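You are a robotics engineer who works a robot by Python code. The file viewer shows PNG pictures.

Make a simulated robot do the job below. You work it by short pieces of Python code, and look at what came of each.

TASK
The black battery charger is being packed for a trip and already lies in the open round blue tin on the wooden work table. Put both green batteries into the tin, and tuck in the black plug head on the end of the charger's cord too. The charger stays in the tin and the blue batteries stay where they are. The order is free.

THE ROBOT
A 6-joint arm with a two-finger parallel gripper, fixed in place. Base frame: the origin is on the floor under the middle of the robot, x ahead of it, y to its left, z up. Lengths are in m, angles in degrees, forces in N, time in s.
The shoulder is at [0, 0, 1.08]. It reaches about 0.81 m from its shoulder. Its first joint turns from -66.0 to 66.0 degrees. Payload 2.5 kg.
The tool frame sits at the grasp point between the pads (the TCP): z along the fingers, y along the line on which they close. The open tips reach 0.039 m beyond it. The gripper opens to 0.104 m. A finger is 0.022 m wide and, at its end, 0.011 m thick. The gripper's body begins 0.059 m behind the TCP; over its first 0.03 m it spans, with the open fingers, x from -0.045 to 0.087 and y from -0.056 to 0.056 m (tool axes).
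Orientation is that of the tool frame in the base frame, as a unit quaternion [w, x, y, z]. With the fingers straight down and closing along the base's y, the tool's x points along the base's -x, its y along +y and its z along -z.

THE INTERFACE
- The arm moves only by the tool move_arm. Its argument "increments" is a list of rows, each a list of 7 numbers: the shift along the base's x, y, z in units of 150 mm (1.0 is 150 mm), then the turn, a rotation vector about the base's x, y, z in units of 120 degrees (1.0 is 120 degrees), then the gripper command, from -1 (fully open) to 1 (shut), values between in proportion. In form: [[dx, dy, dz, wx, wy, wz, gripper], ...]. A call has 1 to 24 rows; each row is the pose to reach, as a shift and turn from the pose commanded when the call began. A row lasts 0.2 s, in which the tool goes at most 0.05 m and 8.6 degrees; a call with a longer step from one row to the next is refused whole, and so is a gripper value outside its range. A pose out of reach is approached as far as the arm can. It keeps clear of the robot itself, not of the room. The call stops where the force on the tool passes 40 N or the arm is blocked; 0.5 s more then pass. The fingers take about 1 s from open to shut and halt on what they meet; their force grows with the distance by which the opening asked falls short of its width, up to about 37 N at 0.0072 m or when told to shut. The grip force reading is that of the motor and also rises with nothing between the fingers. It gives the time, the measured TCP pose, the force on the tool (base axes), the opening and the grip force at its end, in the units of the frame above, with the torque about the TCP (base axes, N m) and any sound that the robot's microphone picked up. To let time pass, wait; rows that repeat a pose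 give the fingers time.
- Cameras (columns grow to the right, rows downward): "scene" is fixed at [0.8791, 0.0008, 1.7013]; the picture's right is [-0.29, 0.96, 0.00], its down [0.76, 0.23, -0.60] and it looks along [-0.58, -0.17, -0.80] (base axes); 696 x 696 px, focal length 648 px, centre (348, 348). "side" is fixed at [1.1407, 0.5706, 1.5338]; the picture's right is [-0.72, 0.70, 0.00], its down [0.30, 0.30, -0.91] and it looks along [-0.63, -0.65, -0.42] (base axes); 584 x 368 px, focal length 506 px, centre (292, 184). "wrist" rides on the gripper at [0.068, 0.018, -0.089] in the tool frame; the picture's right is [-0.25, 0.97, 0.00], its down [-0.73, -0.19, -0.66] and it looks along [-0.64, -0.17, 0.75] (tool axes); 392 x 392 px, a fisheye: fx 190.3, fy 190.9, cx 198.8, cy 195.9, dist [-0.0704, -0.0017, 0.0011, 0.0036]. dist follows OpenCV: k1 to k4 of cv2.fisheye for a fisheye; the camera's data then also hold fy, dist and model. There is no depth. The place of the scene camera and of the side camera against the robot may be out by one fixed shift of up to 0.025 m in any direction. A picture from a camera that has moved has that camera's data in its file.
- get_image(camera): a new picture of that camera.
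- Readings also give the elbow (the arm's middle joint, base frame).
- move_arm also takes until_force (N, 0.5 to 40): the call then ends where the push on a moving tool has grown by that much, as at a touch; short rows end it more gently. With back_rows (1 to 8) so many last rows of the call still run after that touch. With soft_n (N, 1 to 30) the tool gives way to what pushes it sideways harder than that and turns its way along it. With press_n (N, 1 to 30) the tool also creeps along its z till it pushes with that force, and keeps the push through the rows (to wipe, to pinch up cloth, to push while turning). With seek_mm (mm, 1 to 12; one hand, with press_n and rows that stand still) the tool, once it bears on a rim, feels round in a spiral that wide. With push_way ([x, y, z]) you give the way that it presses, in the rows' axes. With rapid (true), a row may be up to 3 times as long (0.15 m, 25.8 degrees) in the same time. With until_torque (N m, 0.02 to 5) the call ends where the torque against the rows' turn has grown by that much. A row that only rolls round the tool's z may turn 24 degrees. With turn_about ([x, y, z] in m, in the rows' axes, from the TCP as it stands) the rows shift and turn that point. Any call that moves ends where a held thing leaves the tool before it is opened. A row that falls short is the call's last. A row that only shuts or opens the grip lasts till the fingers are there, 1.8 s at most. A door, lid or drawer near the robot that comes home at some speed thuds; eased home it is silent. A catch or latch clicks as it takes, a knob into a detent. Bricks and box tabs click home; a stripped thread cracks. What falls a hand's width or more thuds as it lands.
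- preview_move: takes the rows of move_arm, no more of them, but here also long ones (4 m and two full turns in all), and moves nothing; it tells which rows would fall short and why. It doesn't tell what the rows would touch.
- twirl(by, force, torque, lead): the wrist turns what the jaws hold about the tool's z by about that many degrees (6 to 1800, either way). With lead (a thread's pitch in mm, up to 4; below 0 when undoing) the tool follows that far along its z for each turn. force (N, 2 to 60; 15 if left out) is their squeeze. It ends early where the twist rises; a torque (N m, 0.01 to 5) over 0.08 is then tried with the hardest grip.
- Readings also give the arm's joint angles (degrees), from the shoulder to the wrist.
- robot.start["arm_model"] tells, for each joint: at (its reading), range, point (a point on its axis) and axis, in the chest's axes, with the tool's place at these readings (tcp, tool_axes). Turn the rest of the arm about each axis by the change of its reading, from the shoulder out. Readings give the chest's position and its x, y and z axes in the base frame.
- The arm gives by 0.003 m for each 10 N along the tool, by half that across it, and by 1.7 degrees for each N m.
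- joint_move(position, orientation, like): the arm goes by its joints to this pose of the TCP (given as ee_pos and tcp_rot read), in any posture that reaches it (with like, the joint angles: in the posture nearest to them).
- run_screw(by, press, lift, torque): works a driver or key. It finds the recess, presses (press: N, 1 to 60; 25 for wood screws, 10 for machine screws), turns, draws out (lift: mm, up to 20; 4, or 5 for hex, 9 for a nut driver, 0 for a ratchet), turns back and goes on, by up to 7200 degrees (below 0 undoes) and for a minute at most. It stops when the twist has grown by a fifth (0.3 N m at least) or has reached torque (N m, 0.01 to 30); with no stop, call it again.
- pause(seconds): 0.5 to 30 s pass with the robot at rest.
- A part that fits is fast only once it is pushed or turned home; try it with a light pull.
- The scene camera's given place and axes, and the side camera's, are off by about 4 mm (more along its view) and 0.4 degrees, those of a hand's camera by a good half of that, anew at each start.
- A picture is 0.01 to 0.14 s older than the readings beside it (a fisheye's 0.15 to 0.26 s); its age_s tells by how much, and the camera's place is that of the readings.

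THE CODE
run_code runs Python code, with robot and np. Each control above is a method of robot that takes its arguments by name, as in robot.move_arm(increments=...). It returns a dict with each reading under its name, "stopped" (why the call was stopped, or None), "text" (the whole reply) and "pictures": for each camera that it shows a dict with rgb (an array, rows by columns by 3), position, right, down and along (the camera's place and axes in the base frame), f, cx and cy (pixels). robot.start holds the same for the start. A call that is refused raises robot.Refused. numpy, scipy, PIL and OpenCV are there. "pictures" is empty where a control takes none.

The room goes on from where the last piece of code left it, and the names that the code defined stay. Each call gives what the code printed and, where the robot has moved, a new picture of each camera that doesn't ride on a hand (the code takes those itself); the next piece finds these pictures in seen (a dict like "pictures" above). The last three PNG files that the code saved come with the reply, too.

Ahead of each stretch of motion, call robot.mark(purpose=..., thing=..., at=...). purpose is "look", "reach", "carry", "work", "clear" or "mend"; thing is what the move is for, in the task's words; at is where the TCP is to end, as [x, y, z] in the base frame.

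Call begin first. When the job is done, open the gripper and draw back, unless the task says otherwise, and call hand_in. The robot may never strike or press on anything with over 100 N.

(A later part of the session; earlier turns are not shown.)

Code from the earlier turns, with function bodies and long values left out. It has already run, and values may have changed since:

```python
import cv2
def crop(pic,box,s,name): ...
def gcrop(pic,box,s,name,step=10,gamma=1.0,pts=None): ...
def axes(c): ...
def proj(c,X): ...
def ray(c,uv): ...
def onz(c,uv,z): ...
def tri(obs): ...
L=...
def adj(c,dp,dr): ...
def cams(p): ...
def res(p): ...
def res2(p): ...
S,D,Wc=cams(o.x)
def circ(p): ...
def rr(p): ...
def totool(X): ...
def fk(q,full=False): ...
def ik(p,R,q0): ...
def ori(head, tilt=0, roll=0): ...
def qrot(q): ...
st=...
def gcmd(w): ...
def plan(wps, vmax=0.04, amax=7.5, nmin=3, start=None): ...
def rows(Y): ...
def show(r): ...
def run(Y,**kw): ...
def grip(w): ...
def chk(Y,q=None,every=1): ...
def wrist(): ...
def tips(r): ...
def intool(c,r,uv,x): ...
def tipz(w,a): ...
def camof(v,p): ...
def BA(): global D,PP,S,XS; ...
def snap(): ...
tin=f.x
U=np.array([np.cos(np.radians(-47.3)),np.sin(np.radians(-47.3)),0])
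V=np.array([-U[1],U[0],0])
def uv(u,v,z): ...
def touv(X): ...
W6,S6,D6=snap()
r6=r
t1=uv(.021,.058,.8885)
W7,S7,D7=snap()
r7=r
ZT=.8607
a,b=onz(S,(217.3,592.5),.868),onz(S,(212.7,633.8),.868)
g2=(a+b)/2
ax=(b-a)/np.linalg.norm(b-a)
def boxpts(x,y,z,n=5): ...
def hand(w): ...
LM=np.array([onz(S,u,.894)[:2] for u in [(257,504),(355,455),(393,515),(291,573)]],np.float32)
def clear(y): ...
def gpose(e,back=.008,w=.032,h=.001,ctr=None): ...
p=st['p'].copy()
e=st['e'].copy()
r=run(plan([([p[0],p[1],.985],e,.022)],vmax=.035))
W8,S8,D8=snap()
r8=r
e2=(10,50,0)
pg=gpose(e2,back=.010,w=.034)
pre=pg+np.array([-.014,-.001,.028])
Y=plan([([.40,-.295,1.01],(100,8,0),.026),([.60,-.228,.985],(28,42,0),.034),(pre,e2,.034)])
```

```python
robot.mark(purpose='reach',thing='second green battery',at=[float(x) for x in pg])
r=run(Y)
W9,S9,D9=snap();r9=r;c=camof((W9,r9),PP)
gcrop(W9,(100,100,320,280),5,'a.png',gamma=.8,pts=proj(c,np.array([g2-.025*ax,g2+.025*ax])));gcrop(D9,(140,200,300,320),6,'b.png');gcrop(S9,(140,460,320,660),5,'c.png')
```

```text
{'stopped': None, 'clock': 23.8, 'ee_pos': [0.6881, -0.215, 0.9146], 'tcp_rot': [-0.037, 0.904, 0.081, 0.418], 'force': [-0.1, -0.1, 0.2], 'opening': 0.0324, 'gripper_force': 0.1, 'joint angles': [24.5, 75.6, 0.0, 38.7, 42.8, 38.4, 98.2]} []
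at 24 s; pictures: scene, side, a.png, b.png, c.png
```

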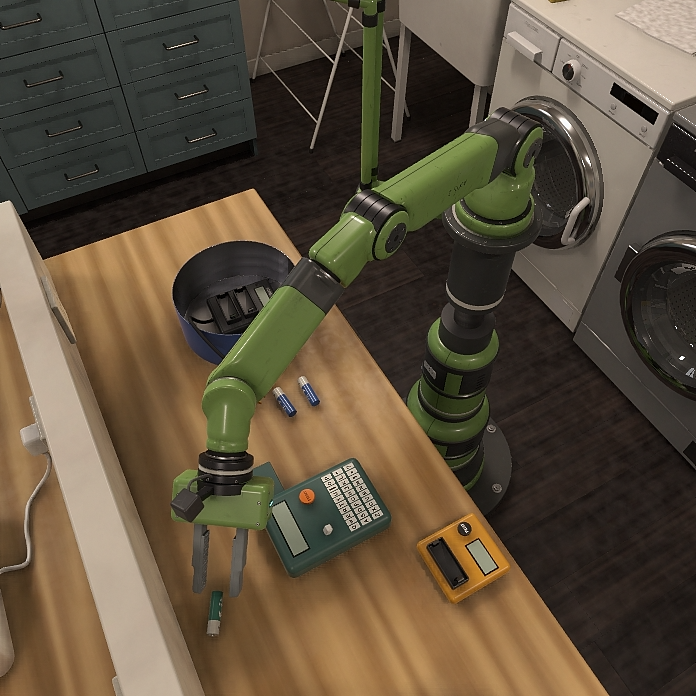

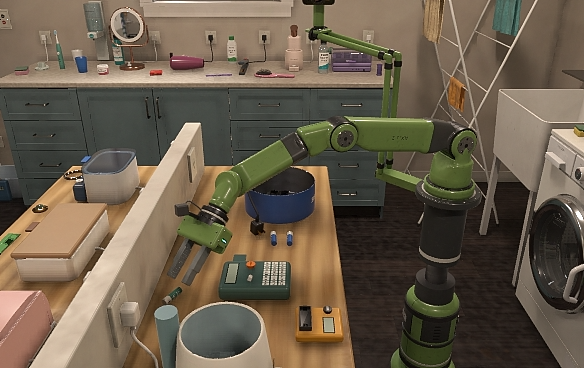

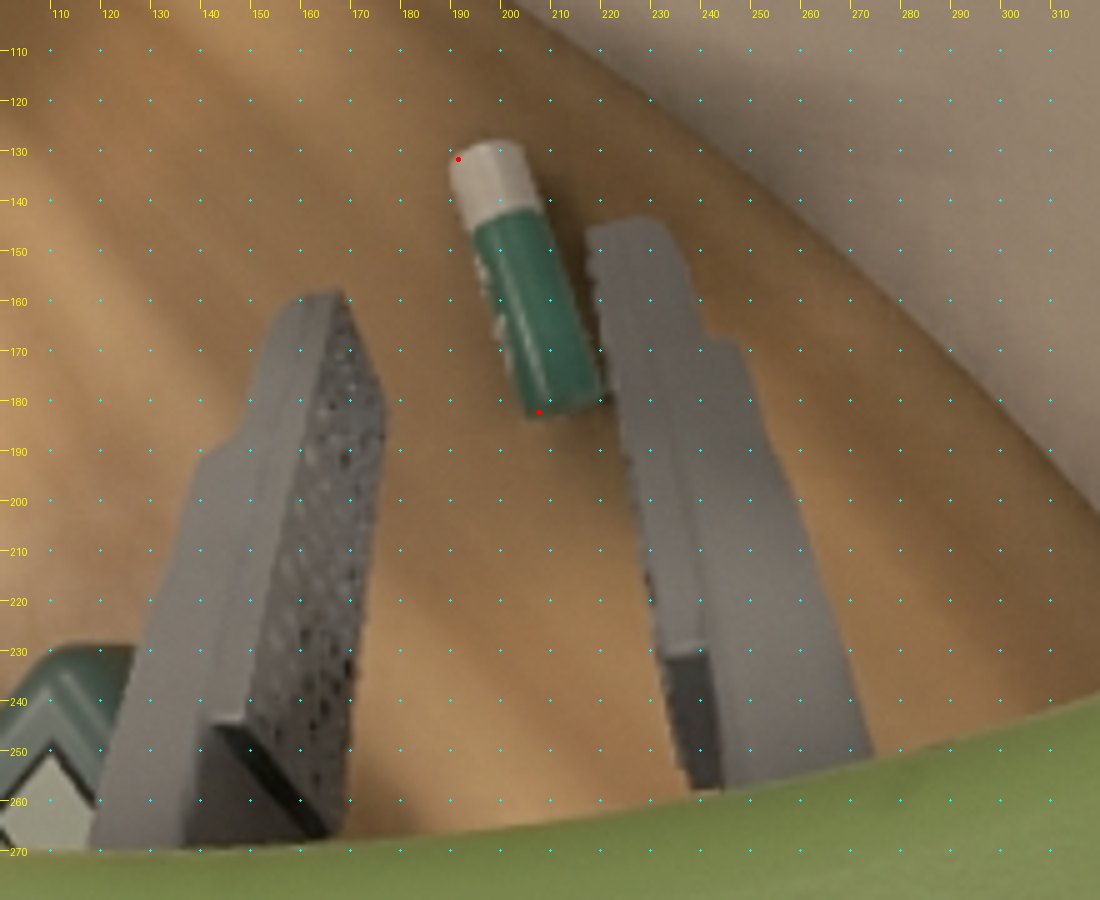

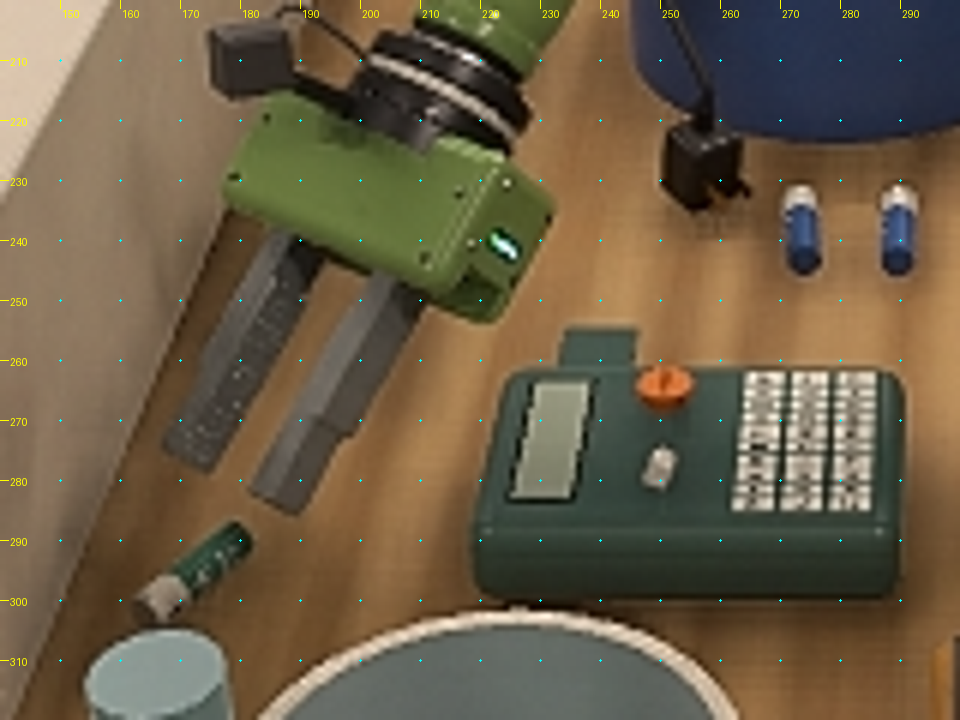

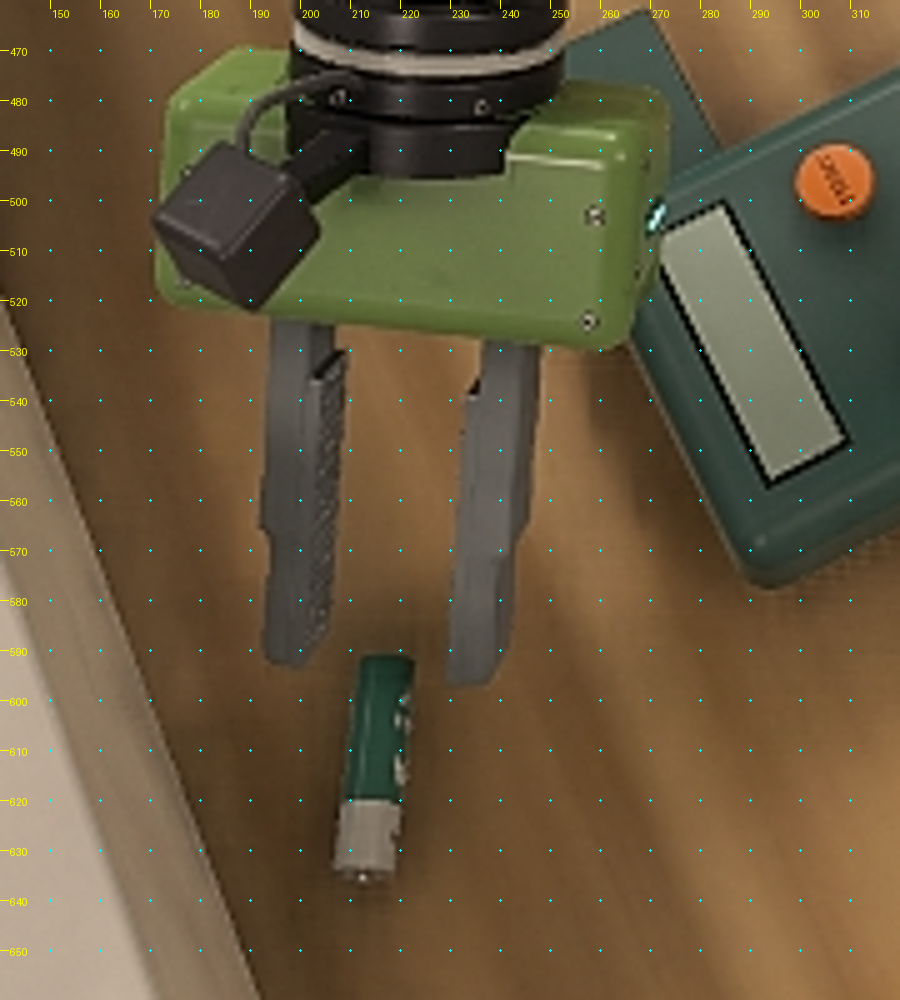

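```python
a,b=onz(c,(212.8,181.7),.868),onz(c,(197.2,131.8),.868);g2w=(a+b)/2;ax=(b-a)/np.linalg.norm(b-a);print(g2w,np.linalg.norm(b-a),np.degrees(np.arctan2(ax[1],ax[0])))
print(tri([(c,(204.9,156)),(S,(214.9,613)),(D,L['g2'][1])]))
ctr=g2w*.75+g2*.25
pg=gpose(e2,back=.008,w=.0324,h=.0003,ctr=ctr);y=np.r_[pg,e2,.034];print(pg,clear(y));chk([y])
robot.mark(purpose='reach',thing='second green battery',at=[float(x) for x in pg])
r=run(np.array([np.r_[pg+[-.004,-.0007,.014],e2,.034],y]),until_force=2.5)
W10,S10,D10=snap();r10=r
gcrop(W10,(100,100,320,280),5,'a.png',gamma=.8);gcrop(D10,(140,200,300,320),6,'b.png');gcrop(S10,(140,460,320,660),5,'c.png')
```

```text
[ 0.7244 -0.2143  0.868 ] 0.048676718666473336 16.182937730066683
(array([ 0.7238, -0.2123,  0.8654]), [array([-2.1,  1. ]), array([-1.3, -0.7]), array([-0.4,  0.4])])
[ 0.7052 -0.2174  0.8871] {'f': array([ 13.,  36.,   0., 291.]), 'b': array([ 20.,  10.,  34., 168.])}
[ 0.705 -0.217  0.887 10.    50.     0.     0.034] [ 24.  89.   0.  15.  31.  46. 109.] 0.0
{'stopped': None, 'clock': 25.6, 'ee_pos': [0.7027, -0.2162, 0.8856], 'tcp_rot': [-0.036, 0.903, 0.082, 0.42], 'force': [0.9, -0.6, 0.2], 'opening': 0.0324, 'gripper_force': 0.1, 'joint angles': [24.2, 88.8, 0.0, 15.2, 30.2, 46.2, 109.1]} []
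at 26 s; pictures: scene, side, a.png, b.png, c.png
```

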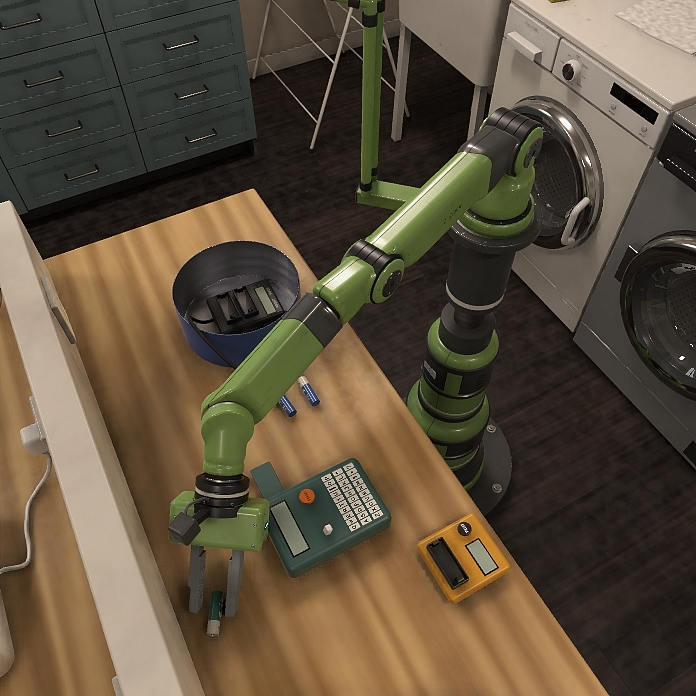

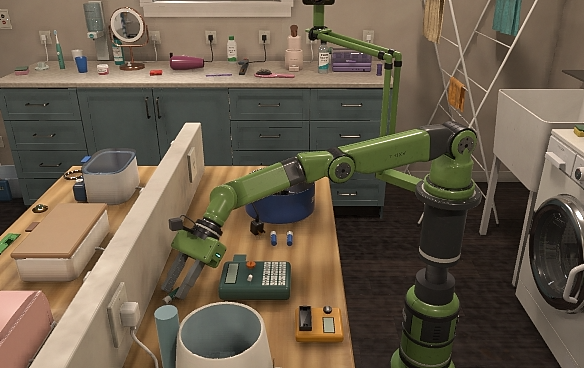

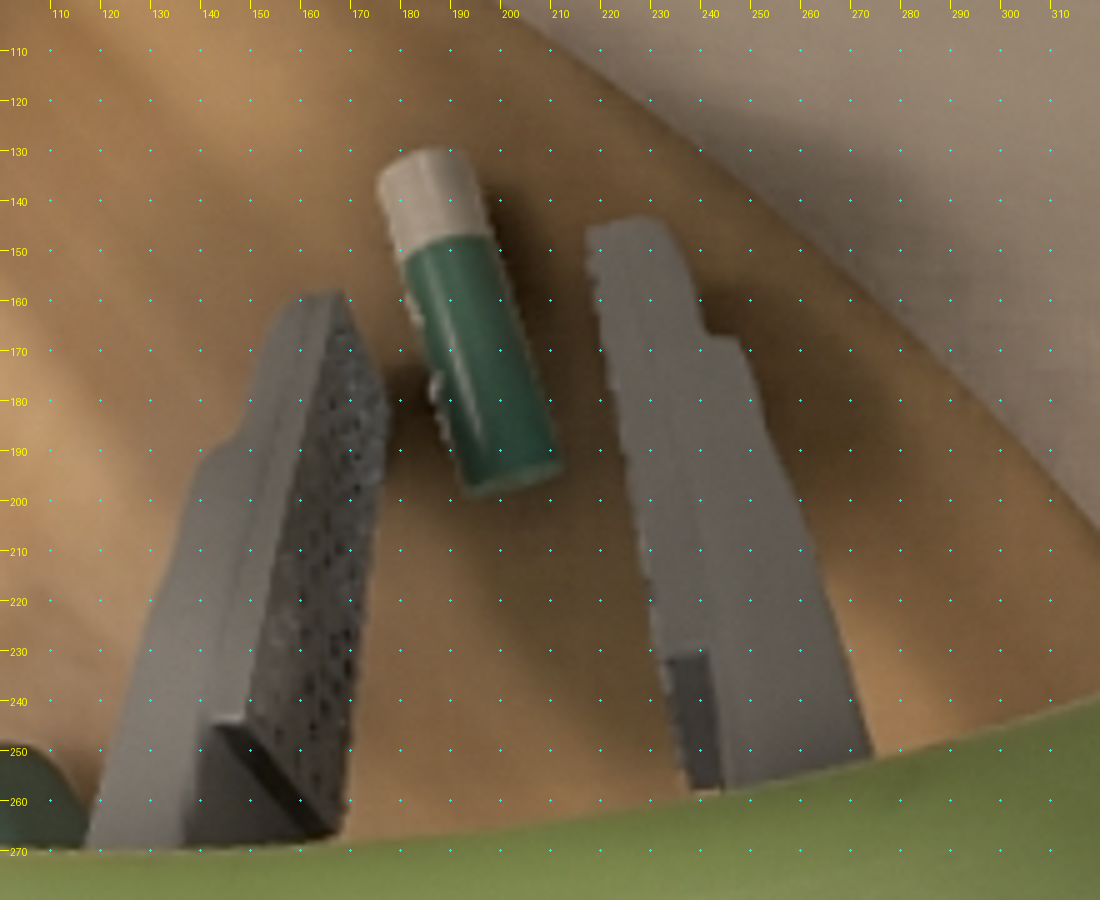

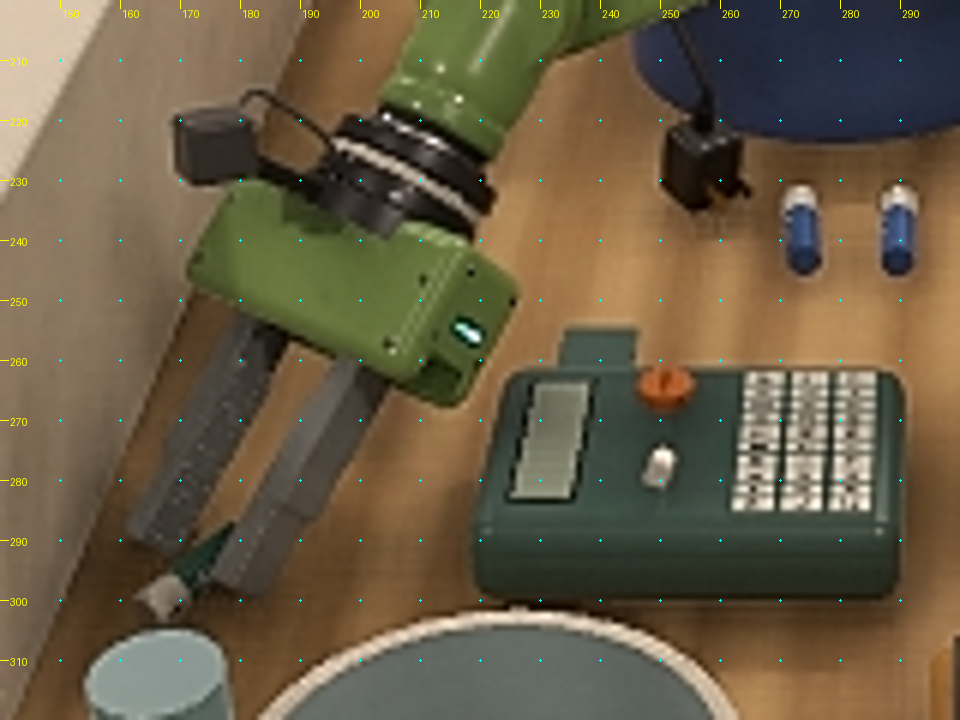

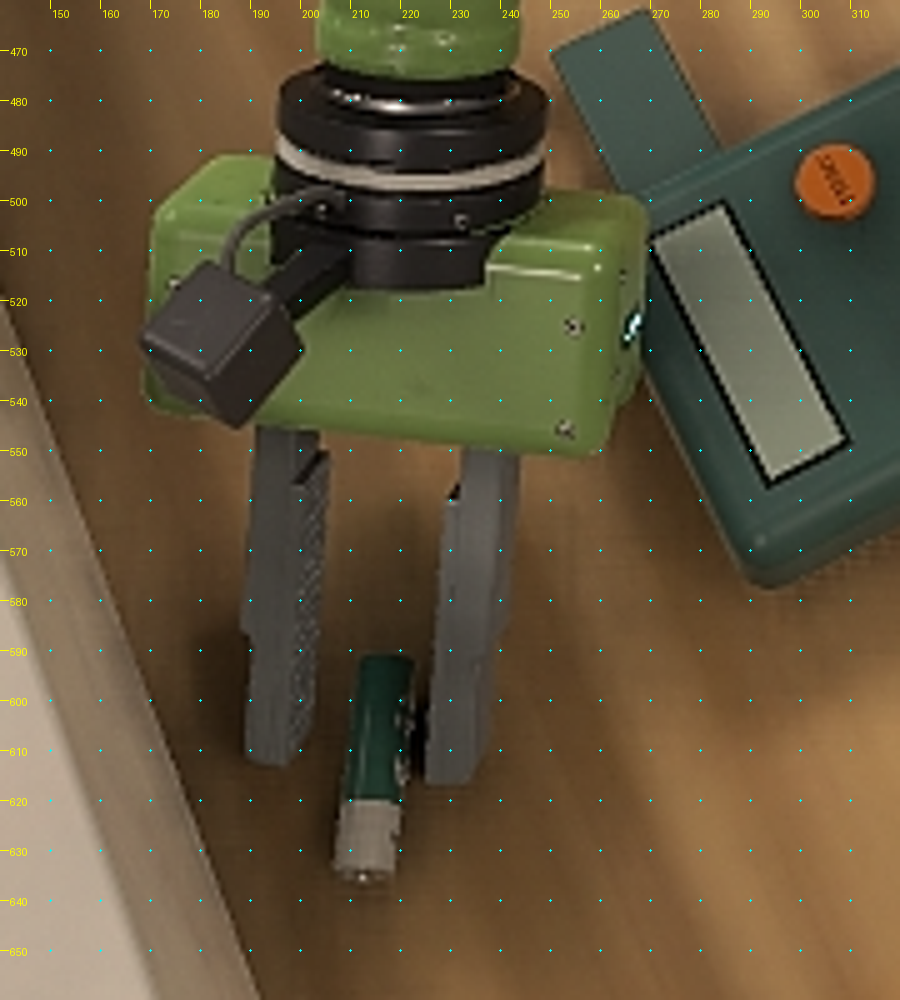

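```python
p=st['p'].copy()
r=run(np.array([np.r_[p+np.array([.0008,.0015,-.0012])*k,e2,w] for k,w in[(.2,.022),(.6,.012),(1,.004),(1,.004)]]))
W11,S11,D11=snap();r11=r
gcrop(W11,(100,100,320,280),5,'a.png',gamma=.8);gcrop(D11,(150,260,210,320),12,'b.png');gcrop(S11,(170,550,260,650),8,'c.png')
c8=camof((W8,r8),PP);print(touv(onz(c8,(191.7,103.7),.869)),touv(onz(c8,(202.3,143),.869)))
```

```text
{'stopped': None, 'clock': 27.7, 'ee_pos': [0.7049, -0.2159, 0.8863], 'tcp_rot': [-0.034, 0.903, 0.078, 0.42], 'force': [0.2, -0.5, 1.6], 'opening': 0.0147, 'gripper_force': 35.0, 'joint angles': [23.9, 89.2, 0.0, 14.5, 29.6, 45.8, 110.3]} []
[-0.0043  0.0596  0.869 ] [0.045  0.0588 0.869 ]
at 28 s; pictures: scene, side, a.png, b.png, c.png
```

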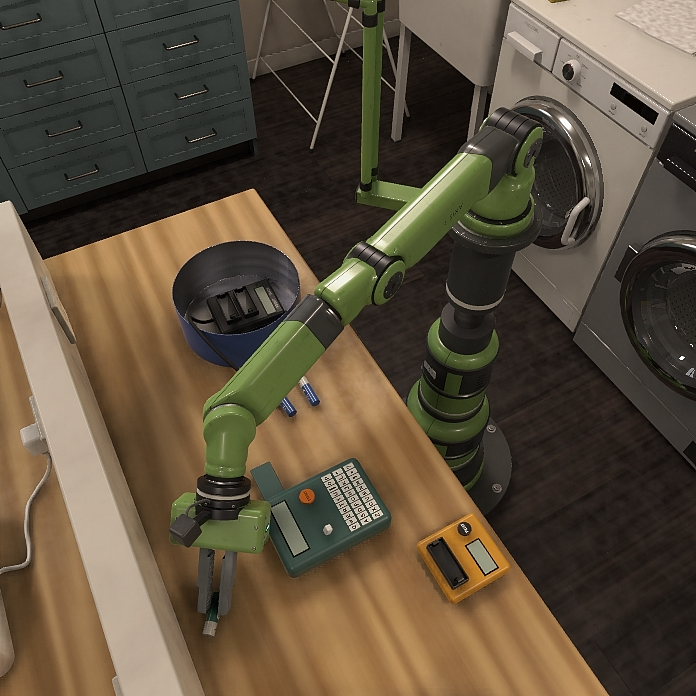

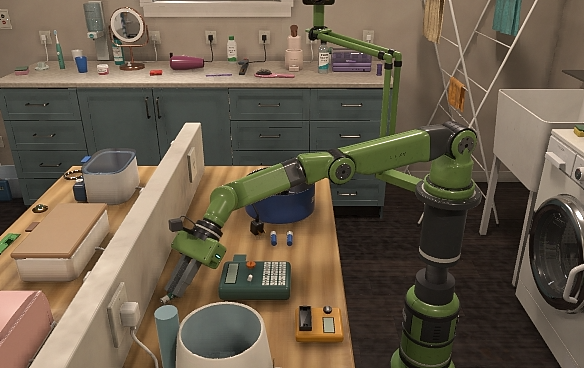

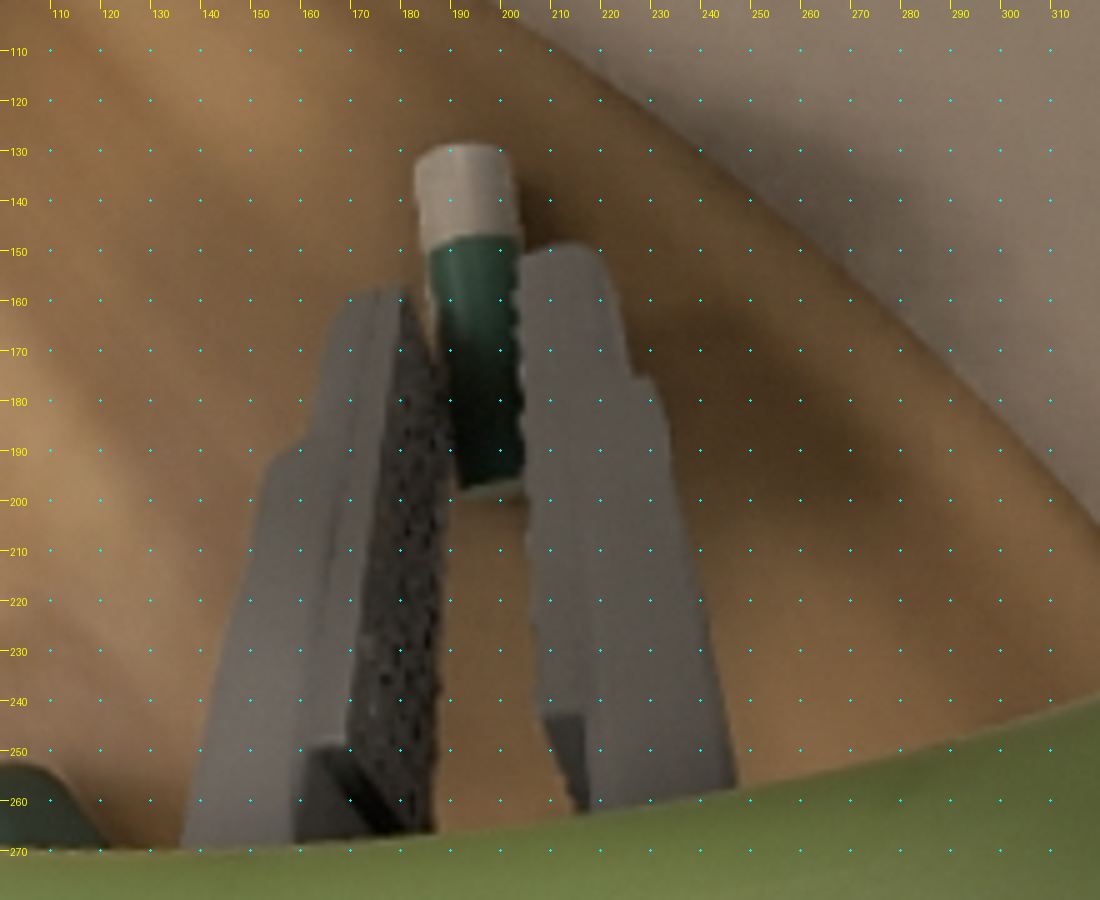

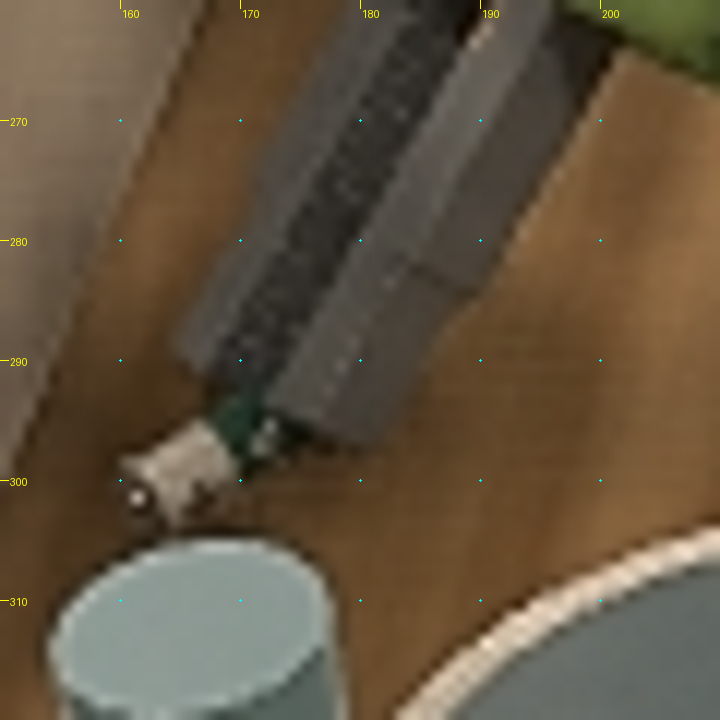

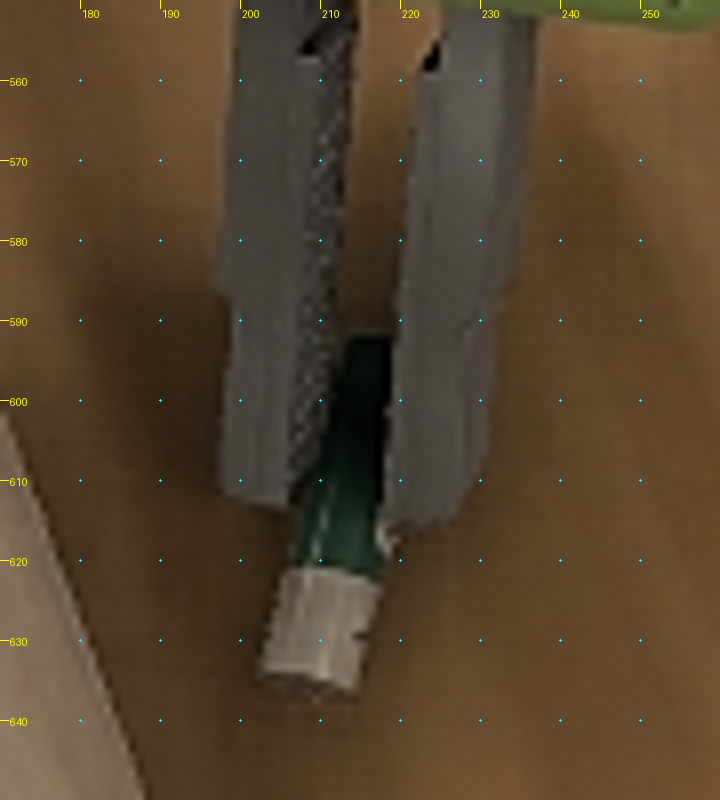

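```python
c6=camof((W6,r6),PP);c11=camof((W11,r11),PP)
for a,b in[((216.5,295.5),(116.5,159)),((241.5,317),(155,126.5)),((227.5,321.5),(161,143)),((245.5,286),(99.5,122)),((258.5,310.5),(146.5,103))]:
    X,e=tri([(S,a),(c6,b)]);print(touv(X),e)
print('rim -v',[np.hypot(*touv(onz(c6,b,.9446))[:2]).round(4) for b in[(60,184),(100,218),(138,226.5)]],[touv(onz(c6,b,.863)) for b in[(79,127),(95,160),(97,69)]])
R=qrot(r11['tcp_rot']);ba,bb=[R.inv().apply(onz(c11,u,.8672)-r11['ee_pos']) for u in[(201.5,196),(192.5,131.7)]];print(ba,bb,np.linalg.norm(ba-bb))
ba[1]=bb[1]=0
def cyl(a,b,rad=.0072):
    d=(b-a)/np.linalg.norm(b-a);n1=np.cross(d,[0,1,0.01]);n1/=np.linalg.norm(n1);n2=np.cross(d,n1)
    return np.array([a+(b-a)*s+rad*(np.cos(k)*n1+np.sin(k)*n2) for s in np.linspace(0,1,7) for k in np.arange(12)*np.pi/6])
BAT=cyl(ba,bb)
def T_uv(X): d=X-np.r_[tin[:2],0];return np.c_[d@U,d@V,d[:,2]]
def sdbox(Q,lo,hi):
    d=np.maximum(np.array(lo)-Q,Q-np.array(hi));return np.linalg.norm(np.maximum(d,0),axis=1)+np.minimum(d.max(1),0)
def sdseg(Q,a,b,rad):
    a=np.array(a);b=np.array(b);s=np.clip((Q-a)@(b-a)/((b-a)@(b-a)),0,1);return np.linalg.norm(Q-a-s[:,None]*(b-a),axis=1)-rad
def env(Q):
    r_=np.hypot(Q[:,0],Q[:,1]+.001);dz=Q[:,2]-.945;dr=.0952-r_
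    wall=np.where((dz>0)&(dr>0),np.hypot(dz,dr),np.maximum(dz,dr))
    return np.array([wall.min(),min(sdbox(Q,(-.063,-.049,.8),(.042,.031,.884)).min(),sdbox(Q,(-.021,-.041,.8),(.03,.022,.894)).min()),
       sdseg(Q,(0,.0596,.869),(.041,.0588,.869),.0072).min(),min(sdseg(Q,(.043,-.009,.875),(.085,.032,.948),.003).min(),sdseg(Q,(.085,.032,.948),(.045,.148,.913),.003).min())])
Hh=hand(.021);Hh['f']=np.r_[boxpts((-.011,.011),(.0105,.023),(-.059,.0255),9),boxpts((-.011,.011),(-.023,-.0105),(-.059,.0255),9)]
def place(x,h=.001):
    R=ori(*x[2:5]);p=uv(x[0],x[1],0)-R.apply(bb);p[2]=.8625+h-R.apply(BAT)[:,2].min();return p,R
def sc(x,h=.001):
    p,R=place(x,h);return np.array([env(T_uv(R.apply(A)+p)) for A in(Hh['f'],Hh['b'],BAT)])
from scipy.optimize import minimize
for name,x0 in[('-v',(.025,-.07,-47)),('-v2',(.02,-.075,-65)),('inner',(.035,.041,-52)),('-u half',(-.012,.058,-47)),('rad',(-.016,.082,43)),('diag',(.005,.08,-15))]:
  for tilt in(0,10,20,30):
    s=minimize(lambda z:-sc([z[0]/1000,z[1]/1000,z[2],tilt,z[3]]).min()*1000+.01*z[3]**2,[x0[0]*1000,x0[1]*1000,x0[2],0],method='Nelder-Mead',options=dict(maxfev=250,initial_simplex=np.array([x0[0]*1000,x0[1]*1000,x0[2],0])+np.r_[np.zeros((1,4)),4*np.eye(4)]))
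    print(name,tilt,np.round(s.x,1),round(-s.fun,1))
```

```text
[ 0.0264 -0.041   0.8921] [array([-0.1, -0.1]), array([ 0.2, -0.2])]
[0.0053 0.0183 0.89  ] [array([0.1, 0. ]), array([-0.1,  0.1])]
[0.0276 0.0162 0.8876] [array([0.6, 0.4]), array([-0.5,  0.9])]
[-0.0244 -0.0432  0.8878] [array([0.1, 0.1]), array([-0.1,  0.1])]
[-0.0233  0.0197  0.8927] [array([0.1, 0. ]), array([-0. ,  0.1])]
rim -v [np.float64(0.0955), np.float64(0.0976), np.float64(0.0948)] [array([-0.0301, -0.0945,  0.863 ]), array([ 0.0273, -0.0957,  0.863 ]), array([-0.0912, -0.0339,  0.863 ])]
[-0.0152  0.0003  0.0117] [0.0161 0.002  0.0487] 0.04846984240484315
-v 0 [ 19.  -67.8 -44.8  -0. ] 4.0
-v 10 [ 25.6 -68.  -48.9   1.2] 3.6
-v 20 [ 29.3 -68.7 -58.1   7.9] -0.2
-v 30 [ 25. -70. -47.   0.] -6.4
-v2 0 [  8.9 -71.2 -53.1  -2.5] 3.5
-v2 10 [ 14.7 -71.6 -55.9   0.2] 3.1
-v2 20 [ 13.9 -82.5 -87.5   9.9] -0.0
-v2 30 [ 30.6 -81.1 -64.3  -6.3] -1.1
inner 0 [ 57.5  39.4 -77.2   1. ] 5.5
inner 10 [ 50.2  41.3 -70.9   1. ] 2.4
inner 20 [ 45.7  41.8 -57.5 -10. ] 0.5
inner 30 [ 37.4  42.9 -49.4  -4.5] -5.9
-u half 0 [-19.   54.1 -30.7  -0.9] 7.6
-u half 10 [-13.3  58.4 -48.9   6.6] 2.9
-u half 20 [ -9.6  60.  -43.2  10.5] 0.7
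-u half 30 [ -5.   50.2 -43.6  -0. ] -6.4
rad 0 [-26.7  70.6  47.    0.7] 13.2
rad 10 [-24.5  75.2  51.9   0.7] 10.6
rad 20 [-17.1  82.1  44.   -0.1] 6.6
rad 30 [-17.8  84.3  44.6  -2.9] 5.2
diag 0 [-1.4 84.  27.9 -1.6] 4.6
diag 10 [-7.9 85.4 20.5  3. ] 3.3
diag 20 [-13.2  78.5  15.1   1.1] 7.2
diag 30 [-7.  83.8  9.3  7.3] 5.0
at 28 s; pictures: none, as the robot has not moved
```

```python
gcrop(W6,(245,100,305,160),14,'a.png',step=5,gamma=.55);gcrop(W7,(290,140,360,225),11,'b.png',step=5,gamma=.55)
```

```text
at 28 s; pictures: a.png, b.png
```

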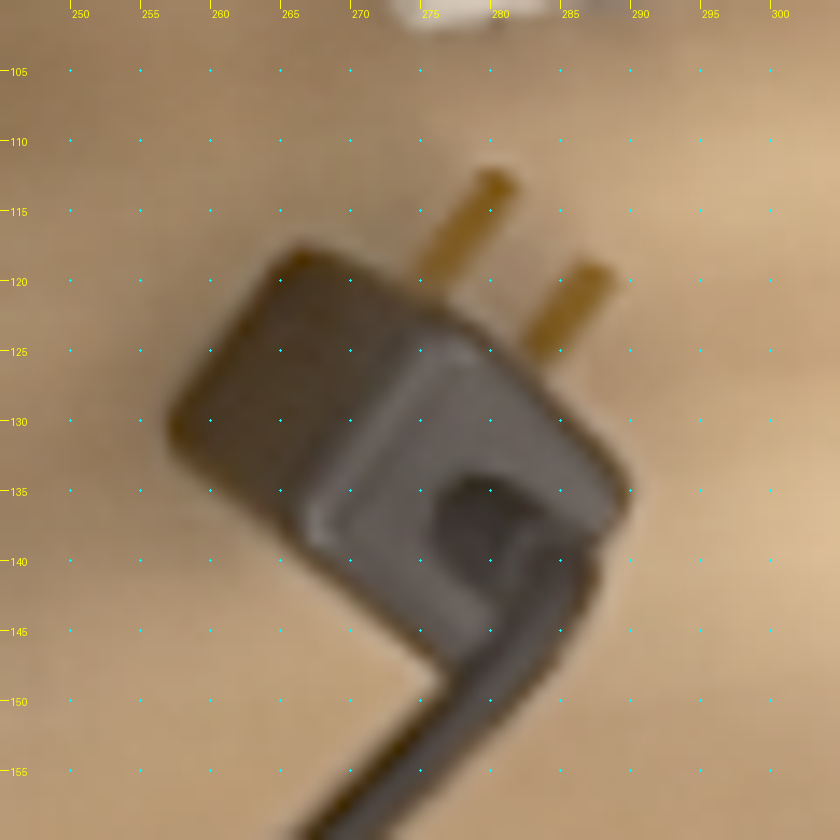

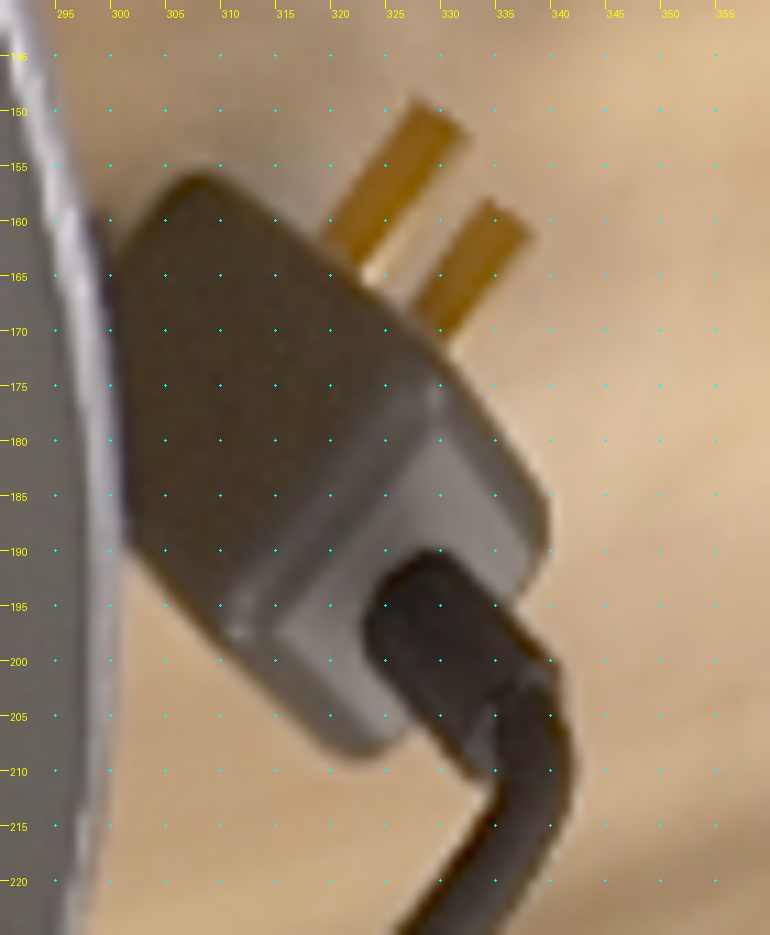

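```python
c7=camof((W7,r7),PP)
for n,ob in {'top':[(S,(246.2,386.3)),(c6,(279,137.5)),(c7,(327.5,195.5)),(D,(257.3,221.5))],'c1':[(S,(257,383)),(c6,(278,123.5)),(c7,(330,175))],'c2':[(S,(250.5,396)),(c6,(290.5,135)),(c7,(340.5,187.5))],
 'c3':[(S,(243.5,377.5)),(c6,(266.8,138.5)),(c7,(311,198))],'c4':[(S,(236.3,390.5)),(c7,(323.5,210))],'p1':[(S,(265,396.3)),(c6,(281,112.2)),(c7,(330.3,150.5))],'p2':[(S,(261,403.2)),(c6,(287.8,118.7)),(c7,(336.5,159.5))],'rel':[(S,(245.8,380)),(c6,(284,141.5)),(c7,(336.5,205.5))]}.items(): print(n,tri(ob))
x=[.022,-.0695,-50,8,0];print(np.round(sc(x,.002)*1000,1));p2,R2=place(x,.002);e3=tuple(x[2:5]);print(p2,touv(p2))
hov=p2+np.array([0,0,.095])+.002*V
Y=plan([([.692,-.215,.935],(9,49,0),.004),([.56,-.24,1.01],(-8,36,0),.004),([.30,-.365,1.03],(-42,13,0),.004),(hov,e3,.004)])
q=chk(Y);chk([np.r_[p2,e3,.004]],q)
for y in Y:print(clear(y),round((ori(*y[3:6]).apply(BAT)+y[:3])[:,2].min(),3))
print(robot.preview_move(increments=rows(np.r_[Y,[np.r_[p2,e3,.004]]]))['text'])
print('camera stand',tri([(S,(366,192)),(D,(383,172))]),tri([(S,(372,10)),(D,(398,55))]))
```

```text
top (array([ 0.424 , -0.2869,  0.8945]), [array([ 0.1, -0.5]), array([ 0.9, -0.7]), array([-1.2,  1. ]), array([-0.1,  0.2])])
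c1 (array([ 0.4134, -0.2746,  0.892 ]), [array([-0.1, -0. ]), array([ 0.5, -0.7]), array([-0.9,  1. ])])
c2 (array([ 0.4363, -0.2759,  0.8904]), [array([-0.1,  0. ]), array([ 0.6, -1.1]), array([-1. ,  1.5])])
c3 (array([ 0.4117, -0.2962,  0.8947]), [array([-0. ,  0.1]), array([ 0.6, -0.9]), array([-1.1,  1.4])])
c4 (array([ 0.4354, -0.2974,  0.8939]), [array([0.3, 0.1]), array([-0.3,  0.5])])
p1 (array([ 0.4196, -0.2616,  0.8711]), [array([ 0.2, -0. ]), array([ 0.6, -0.5]), array([-1.,  1.])])
p2 (array([ 0.4325, -0.2628,  0.871 ]), [array([ 0.3, -0. ]), array([ 0.6, -0.4]), array([-1. ,  1.1])])
rel (array([ 0.4229, -0.2855,  0.908 ]), [array([0.5, 0.3]), array([ 0.5, -0.9]), array([-1.5,  2.4])])
[[  3.2   4.1  99.6  46.6]
 [ 26.1  77.5 119.8  79.7]
 [ 16.5  12.6 114.2  54.4]]
[ 0.2338 -0.3991  0.9158] [-0.0007 -0.0684  0.9158]
[ 0.704 -0.215  0.897  9.948 49.924  0.     0.004] [ 24.  85.   0.  22.  33.  44. 107.] 0.0
[ 0.698 -0.215  0.922  9.459 49.439  0.     0.004] [ 24.  78.   0.  32.  36.  41. 105.] 0.0
[ 0.677 -0.216  0.954  7.4   47.643  0.     0.004] [ 24.  68.   0.  46.  38.  37. 105.] 0.0
[ 0.646 -0.221  0.977  3.512 44.598  0.     0.004] [ 25.  59.   0.  58.  35.  33. 111.] 0.0
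[ 0.612 -0.228  0.994 -1.038 41.145  0.     0.004] [ 25.  52.   0.  68.  29.  31. 119.] 0.0
[ 0.576 -0.236  1.007 -5.857 37.563  0.     0.004] [ 26.  46.   0.  75.  22.  30. 129.] 0.0
[  0.539  -0.246   1.013 -10.673  34.079   0.      0.004] [ 28.  41.   0.  82.  15.  30. 138.] 0.0
[  0.503  -0.259   1.018 -15.399  30.747   0.      0.004] [ 30.  37.   0.  87.   8.  31. 145.] 0.0
[  0.468  -0.275   1.021 -20.033  27.545   0.      0.004] [ 33.  34.   0.  90.   3.  34. 150.] 0.0
[  0.434  -0.293   1.024 -24.585  24.453   0.      0.004] [ 36.  32.   0.  92.  -1.  37. 153.] 0.0
[  0.4    -0.311   1.027 -29.071  21.451   0.      0.004] [ 39.  31.   0.  94.  -4.  40. 154.] 0.0
[  0.366  -0.33    1.029 -33.508  18.519   0.      0.004] [ 43.  30.   0.  94.  -6.  44. 155.] 0.0
[  0.332  -0.348   1.03  -37.912  15.643   0.      0.004] [ 47.  29.   0.  94.  -9.  48. 155.] 0.0
[  0.298  -0.366   1.03  -42.298  12.809   0.      0.004] [ 52.  29.   0.  94. -11.  52. 155.] 0.0
[  0.264  -0.383   1.022 -46.496  10.16    0.      0.004] [ 56.  30.   0.  94. -12.  54. 154.] 0.0
[  0.243  -0.394   1.014 -49.046   8.585   0.      0.004] [ 59.  31.   0.  94. -13.  55. 154.] 0.0
[  0.235  -0.398   1.011 -50.      8.      0.      0.004] [ 60.  31.   0.  93. -13.  56. 154.] 0.0
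[  0.234  -0.399   0.916 -50.      8.      0.      0.004] [ 60.  41.   0.  99.  -7.  38. 158.] 0.0
{'f': array([ 24.,  42.,  12., 292.]), 'b': array([ 22.,  20.,  43., 171.])} 0.87
{'f': array([ 29.,  46.,  37., 286.]), 'b': array([ 27.,  33.,  69., 178.])} 0.895
{'f': array([ 43.,  51.,  69., 269.]), 'b': array([ 43.,  68., 104., 186.])} 0.926
{'f': array([ 61.,  55.,  91., 246.]), 'b': array([ 60.,  95., 131., 191.])} 0.947
{'f': array([ 80.,  72., 108., 222.]), 'b': array([ 76., 117., 153., 183.])} 0.961
{'f': array([100.,  83., 120., 198.]), 'b': array([ 92., 134., 170., 168.])} 0.971
{'f': array([120.,  89., 126., 172.]), 'b': array([101., 145., 181., 148.])} 0.975
{'f': array([137.,  94., 130., 140.]), 'b': array([113., 154., 190., 131.])} 0.977
{'f': array([152., 108., 134., 105.]), 'b': array([122., 162., 198., 122.])} 0.979
{'f': array([166., 146., 137.,  74.]), 'b': array([130., 172., 205., 121.])} 0.98
{'f': array([179., 184., 139.,  56.]), 'b': array([138., 176., 211., 126.])} 0.981
{'f': array([192., 223., 141.,  57.]), 'b': array([145., 192., 216., 132.])} 0.981
{'f': array([205., 261., 142.,  67.]), 'b': array([154., 226., 220., 135.])} 0.981
{'f': array([219., 299., 143.,  84.]), 'b': array([163., 263., 222., 142.])} 0.98
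{'f': array([232., 335., 135.,  65.]), 'b': array([173., 298., 215., 131.])} 0.972
{'f': array([239., 356., 127.,  46.]), 'b': array([178., 318., 208., 124.])} 0.963
{'f': array([242., 364., 124.,  41.]), 'b': array([180., 326., 205., 121.])} 0.96
every row is in reach
camera stand (array([-0.0242, -0.23  ,  0.9116]), [array([ 0.6, -0.7]), array([-0.4,  0.3])]) (array([-0.0222, -0.2215,  1.2503]), [array([ 6. , -8.9]), array([-3.8,  3.8])])
at 28 s; pictures: scene, side
```

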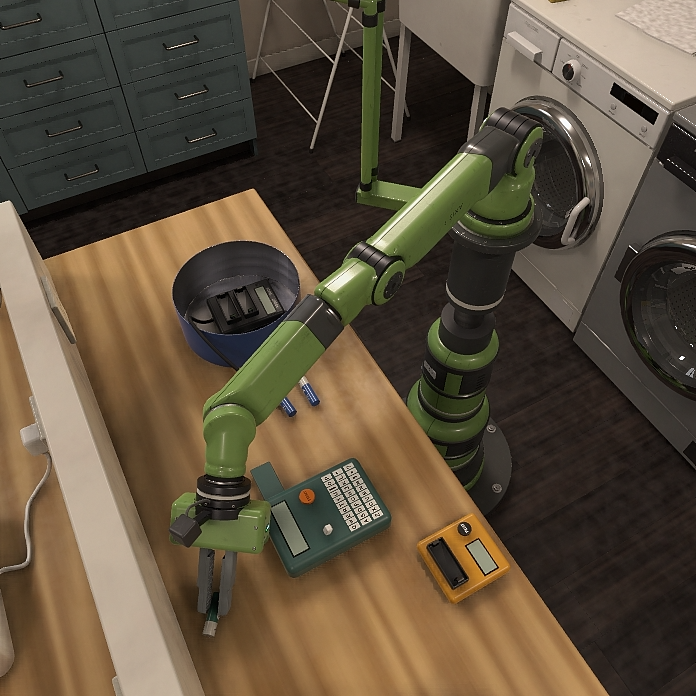

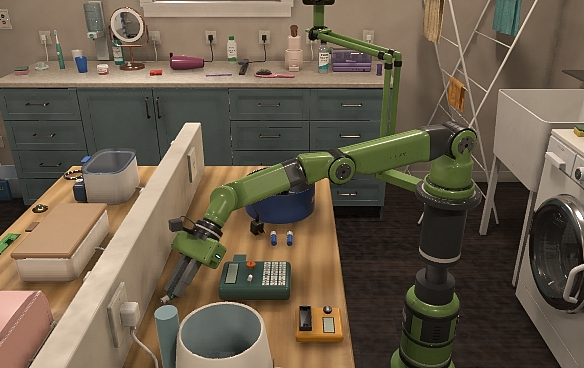

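```python
robot.mark(purpose='carry',thing='second green battery',at=[float(x) for x in p2])
hov=p2+np.array([0,0,.065])+.003*V
Y=plan([([.692,-.215,.935],(9,49,0),.004),([.56,-.24,1.01],(-8,36,0),.004),([.34,-.345,1.028],(-38,15,0),.004),([.255,-.385,1.012],(-48,9,0),.004),(hov,e3,.004)])
print(len(Y),[round(1000*min(env(T_uv(ori(*y[3:6]).apply(A)+y[:3])).min() for A in(Hh['f'],Hh['b'],BAT))) for y in Y[5:]])
r=run(Y)
W12,S12,D12=snap();r12=r;c=camof((W12,r12),PP)
gcrop(W12,(60,40,392,300),4,'a.png',step=20,gamma=.6,pts=proj(c,np.r_[circ([*tin[:3],.0955])[::30],[uv(-.063,-.049,.884),uv(.042,-.049,.884),uv(.03,-.041,.892),uv(-.023,-.041,.892)]]))
gcrop(D12,(235,110,335,235),8,'b.png',gamma=.7)
```

```text
17 [27, 30, 32, 34, 35, 35, 35, 45, 61, 41, 21, 12]
{'stopped': None, 'clock': 31.6, 'ee_pos': [0.2342, -0.3963, 0.9784], 'tcp_rot': [0.03, 0.905, -0.419, 0.064], 'force': [0.0, -0.5, 0.2], 'opening': 0.0147, 'gripper_force': 34.5, 'joint angles': [60.0, 34.2, 0.0, 95.9, -10.7, 48.9, 155.5]} []
at 32 s; pictures: scene, side, a.png, b.png
```

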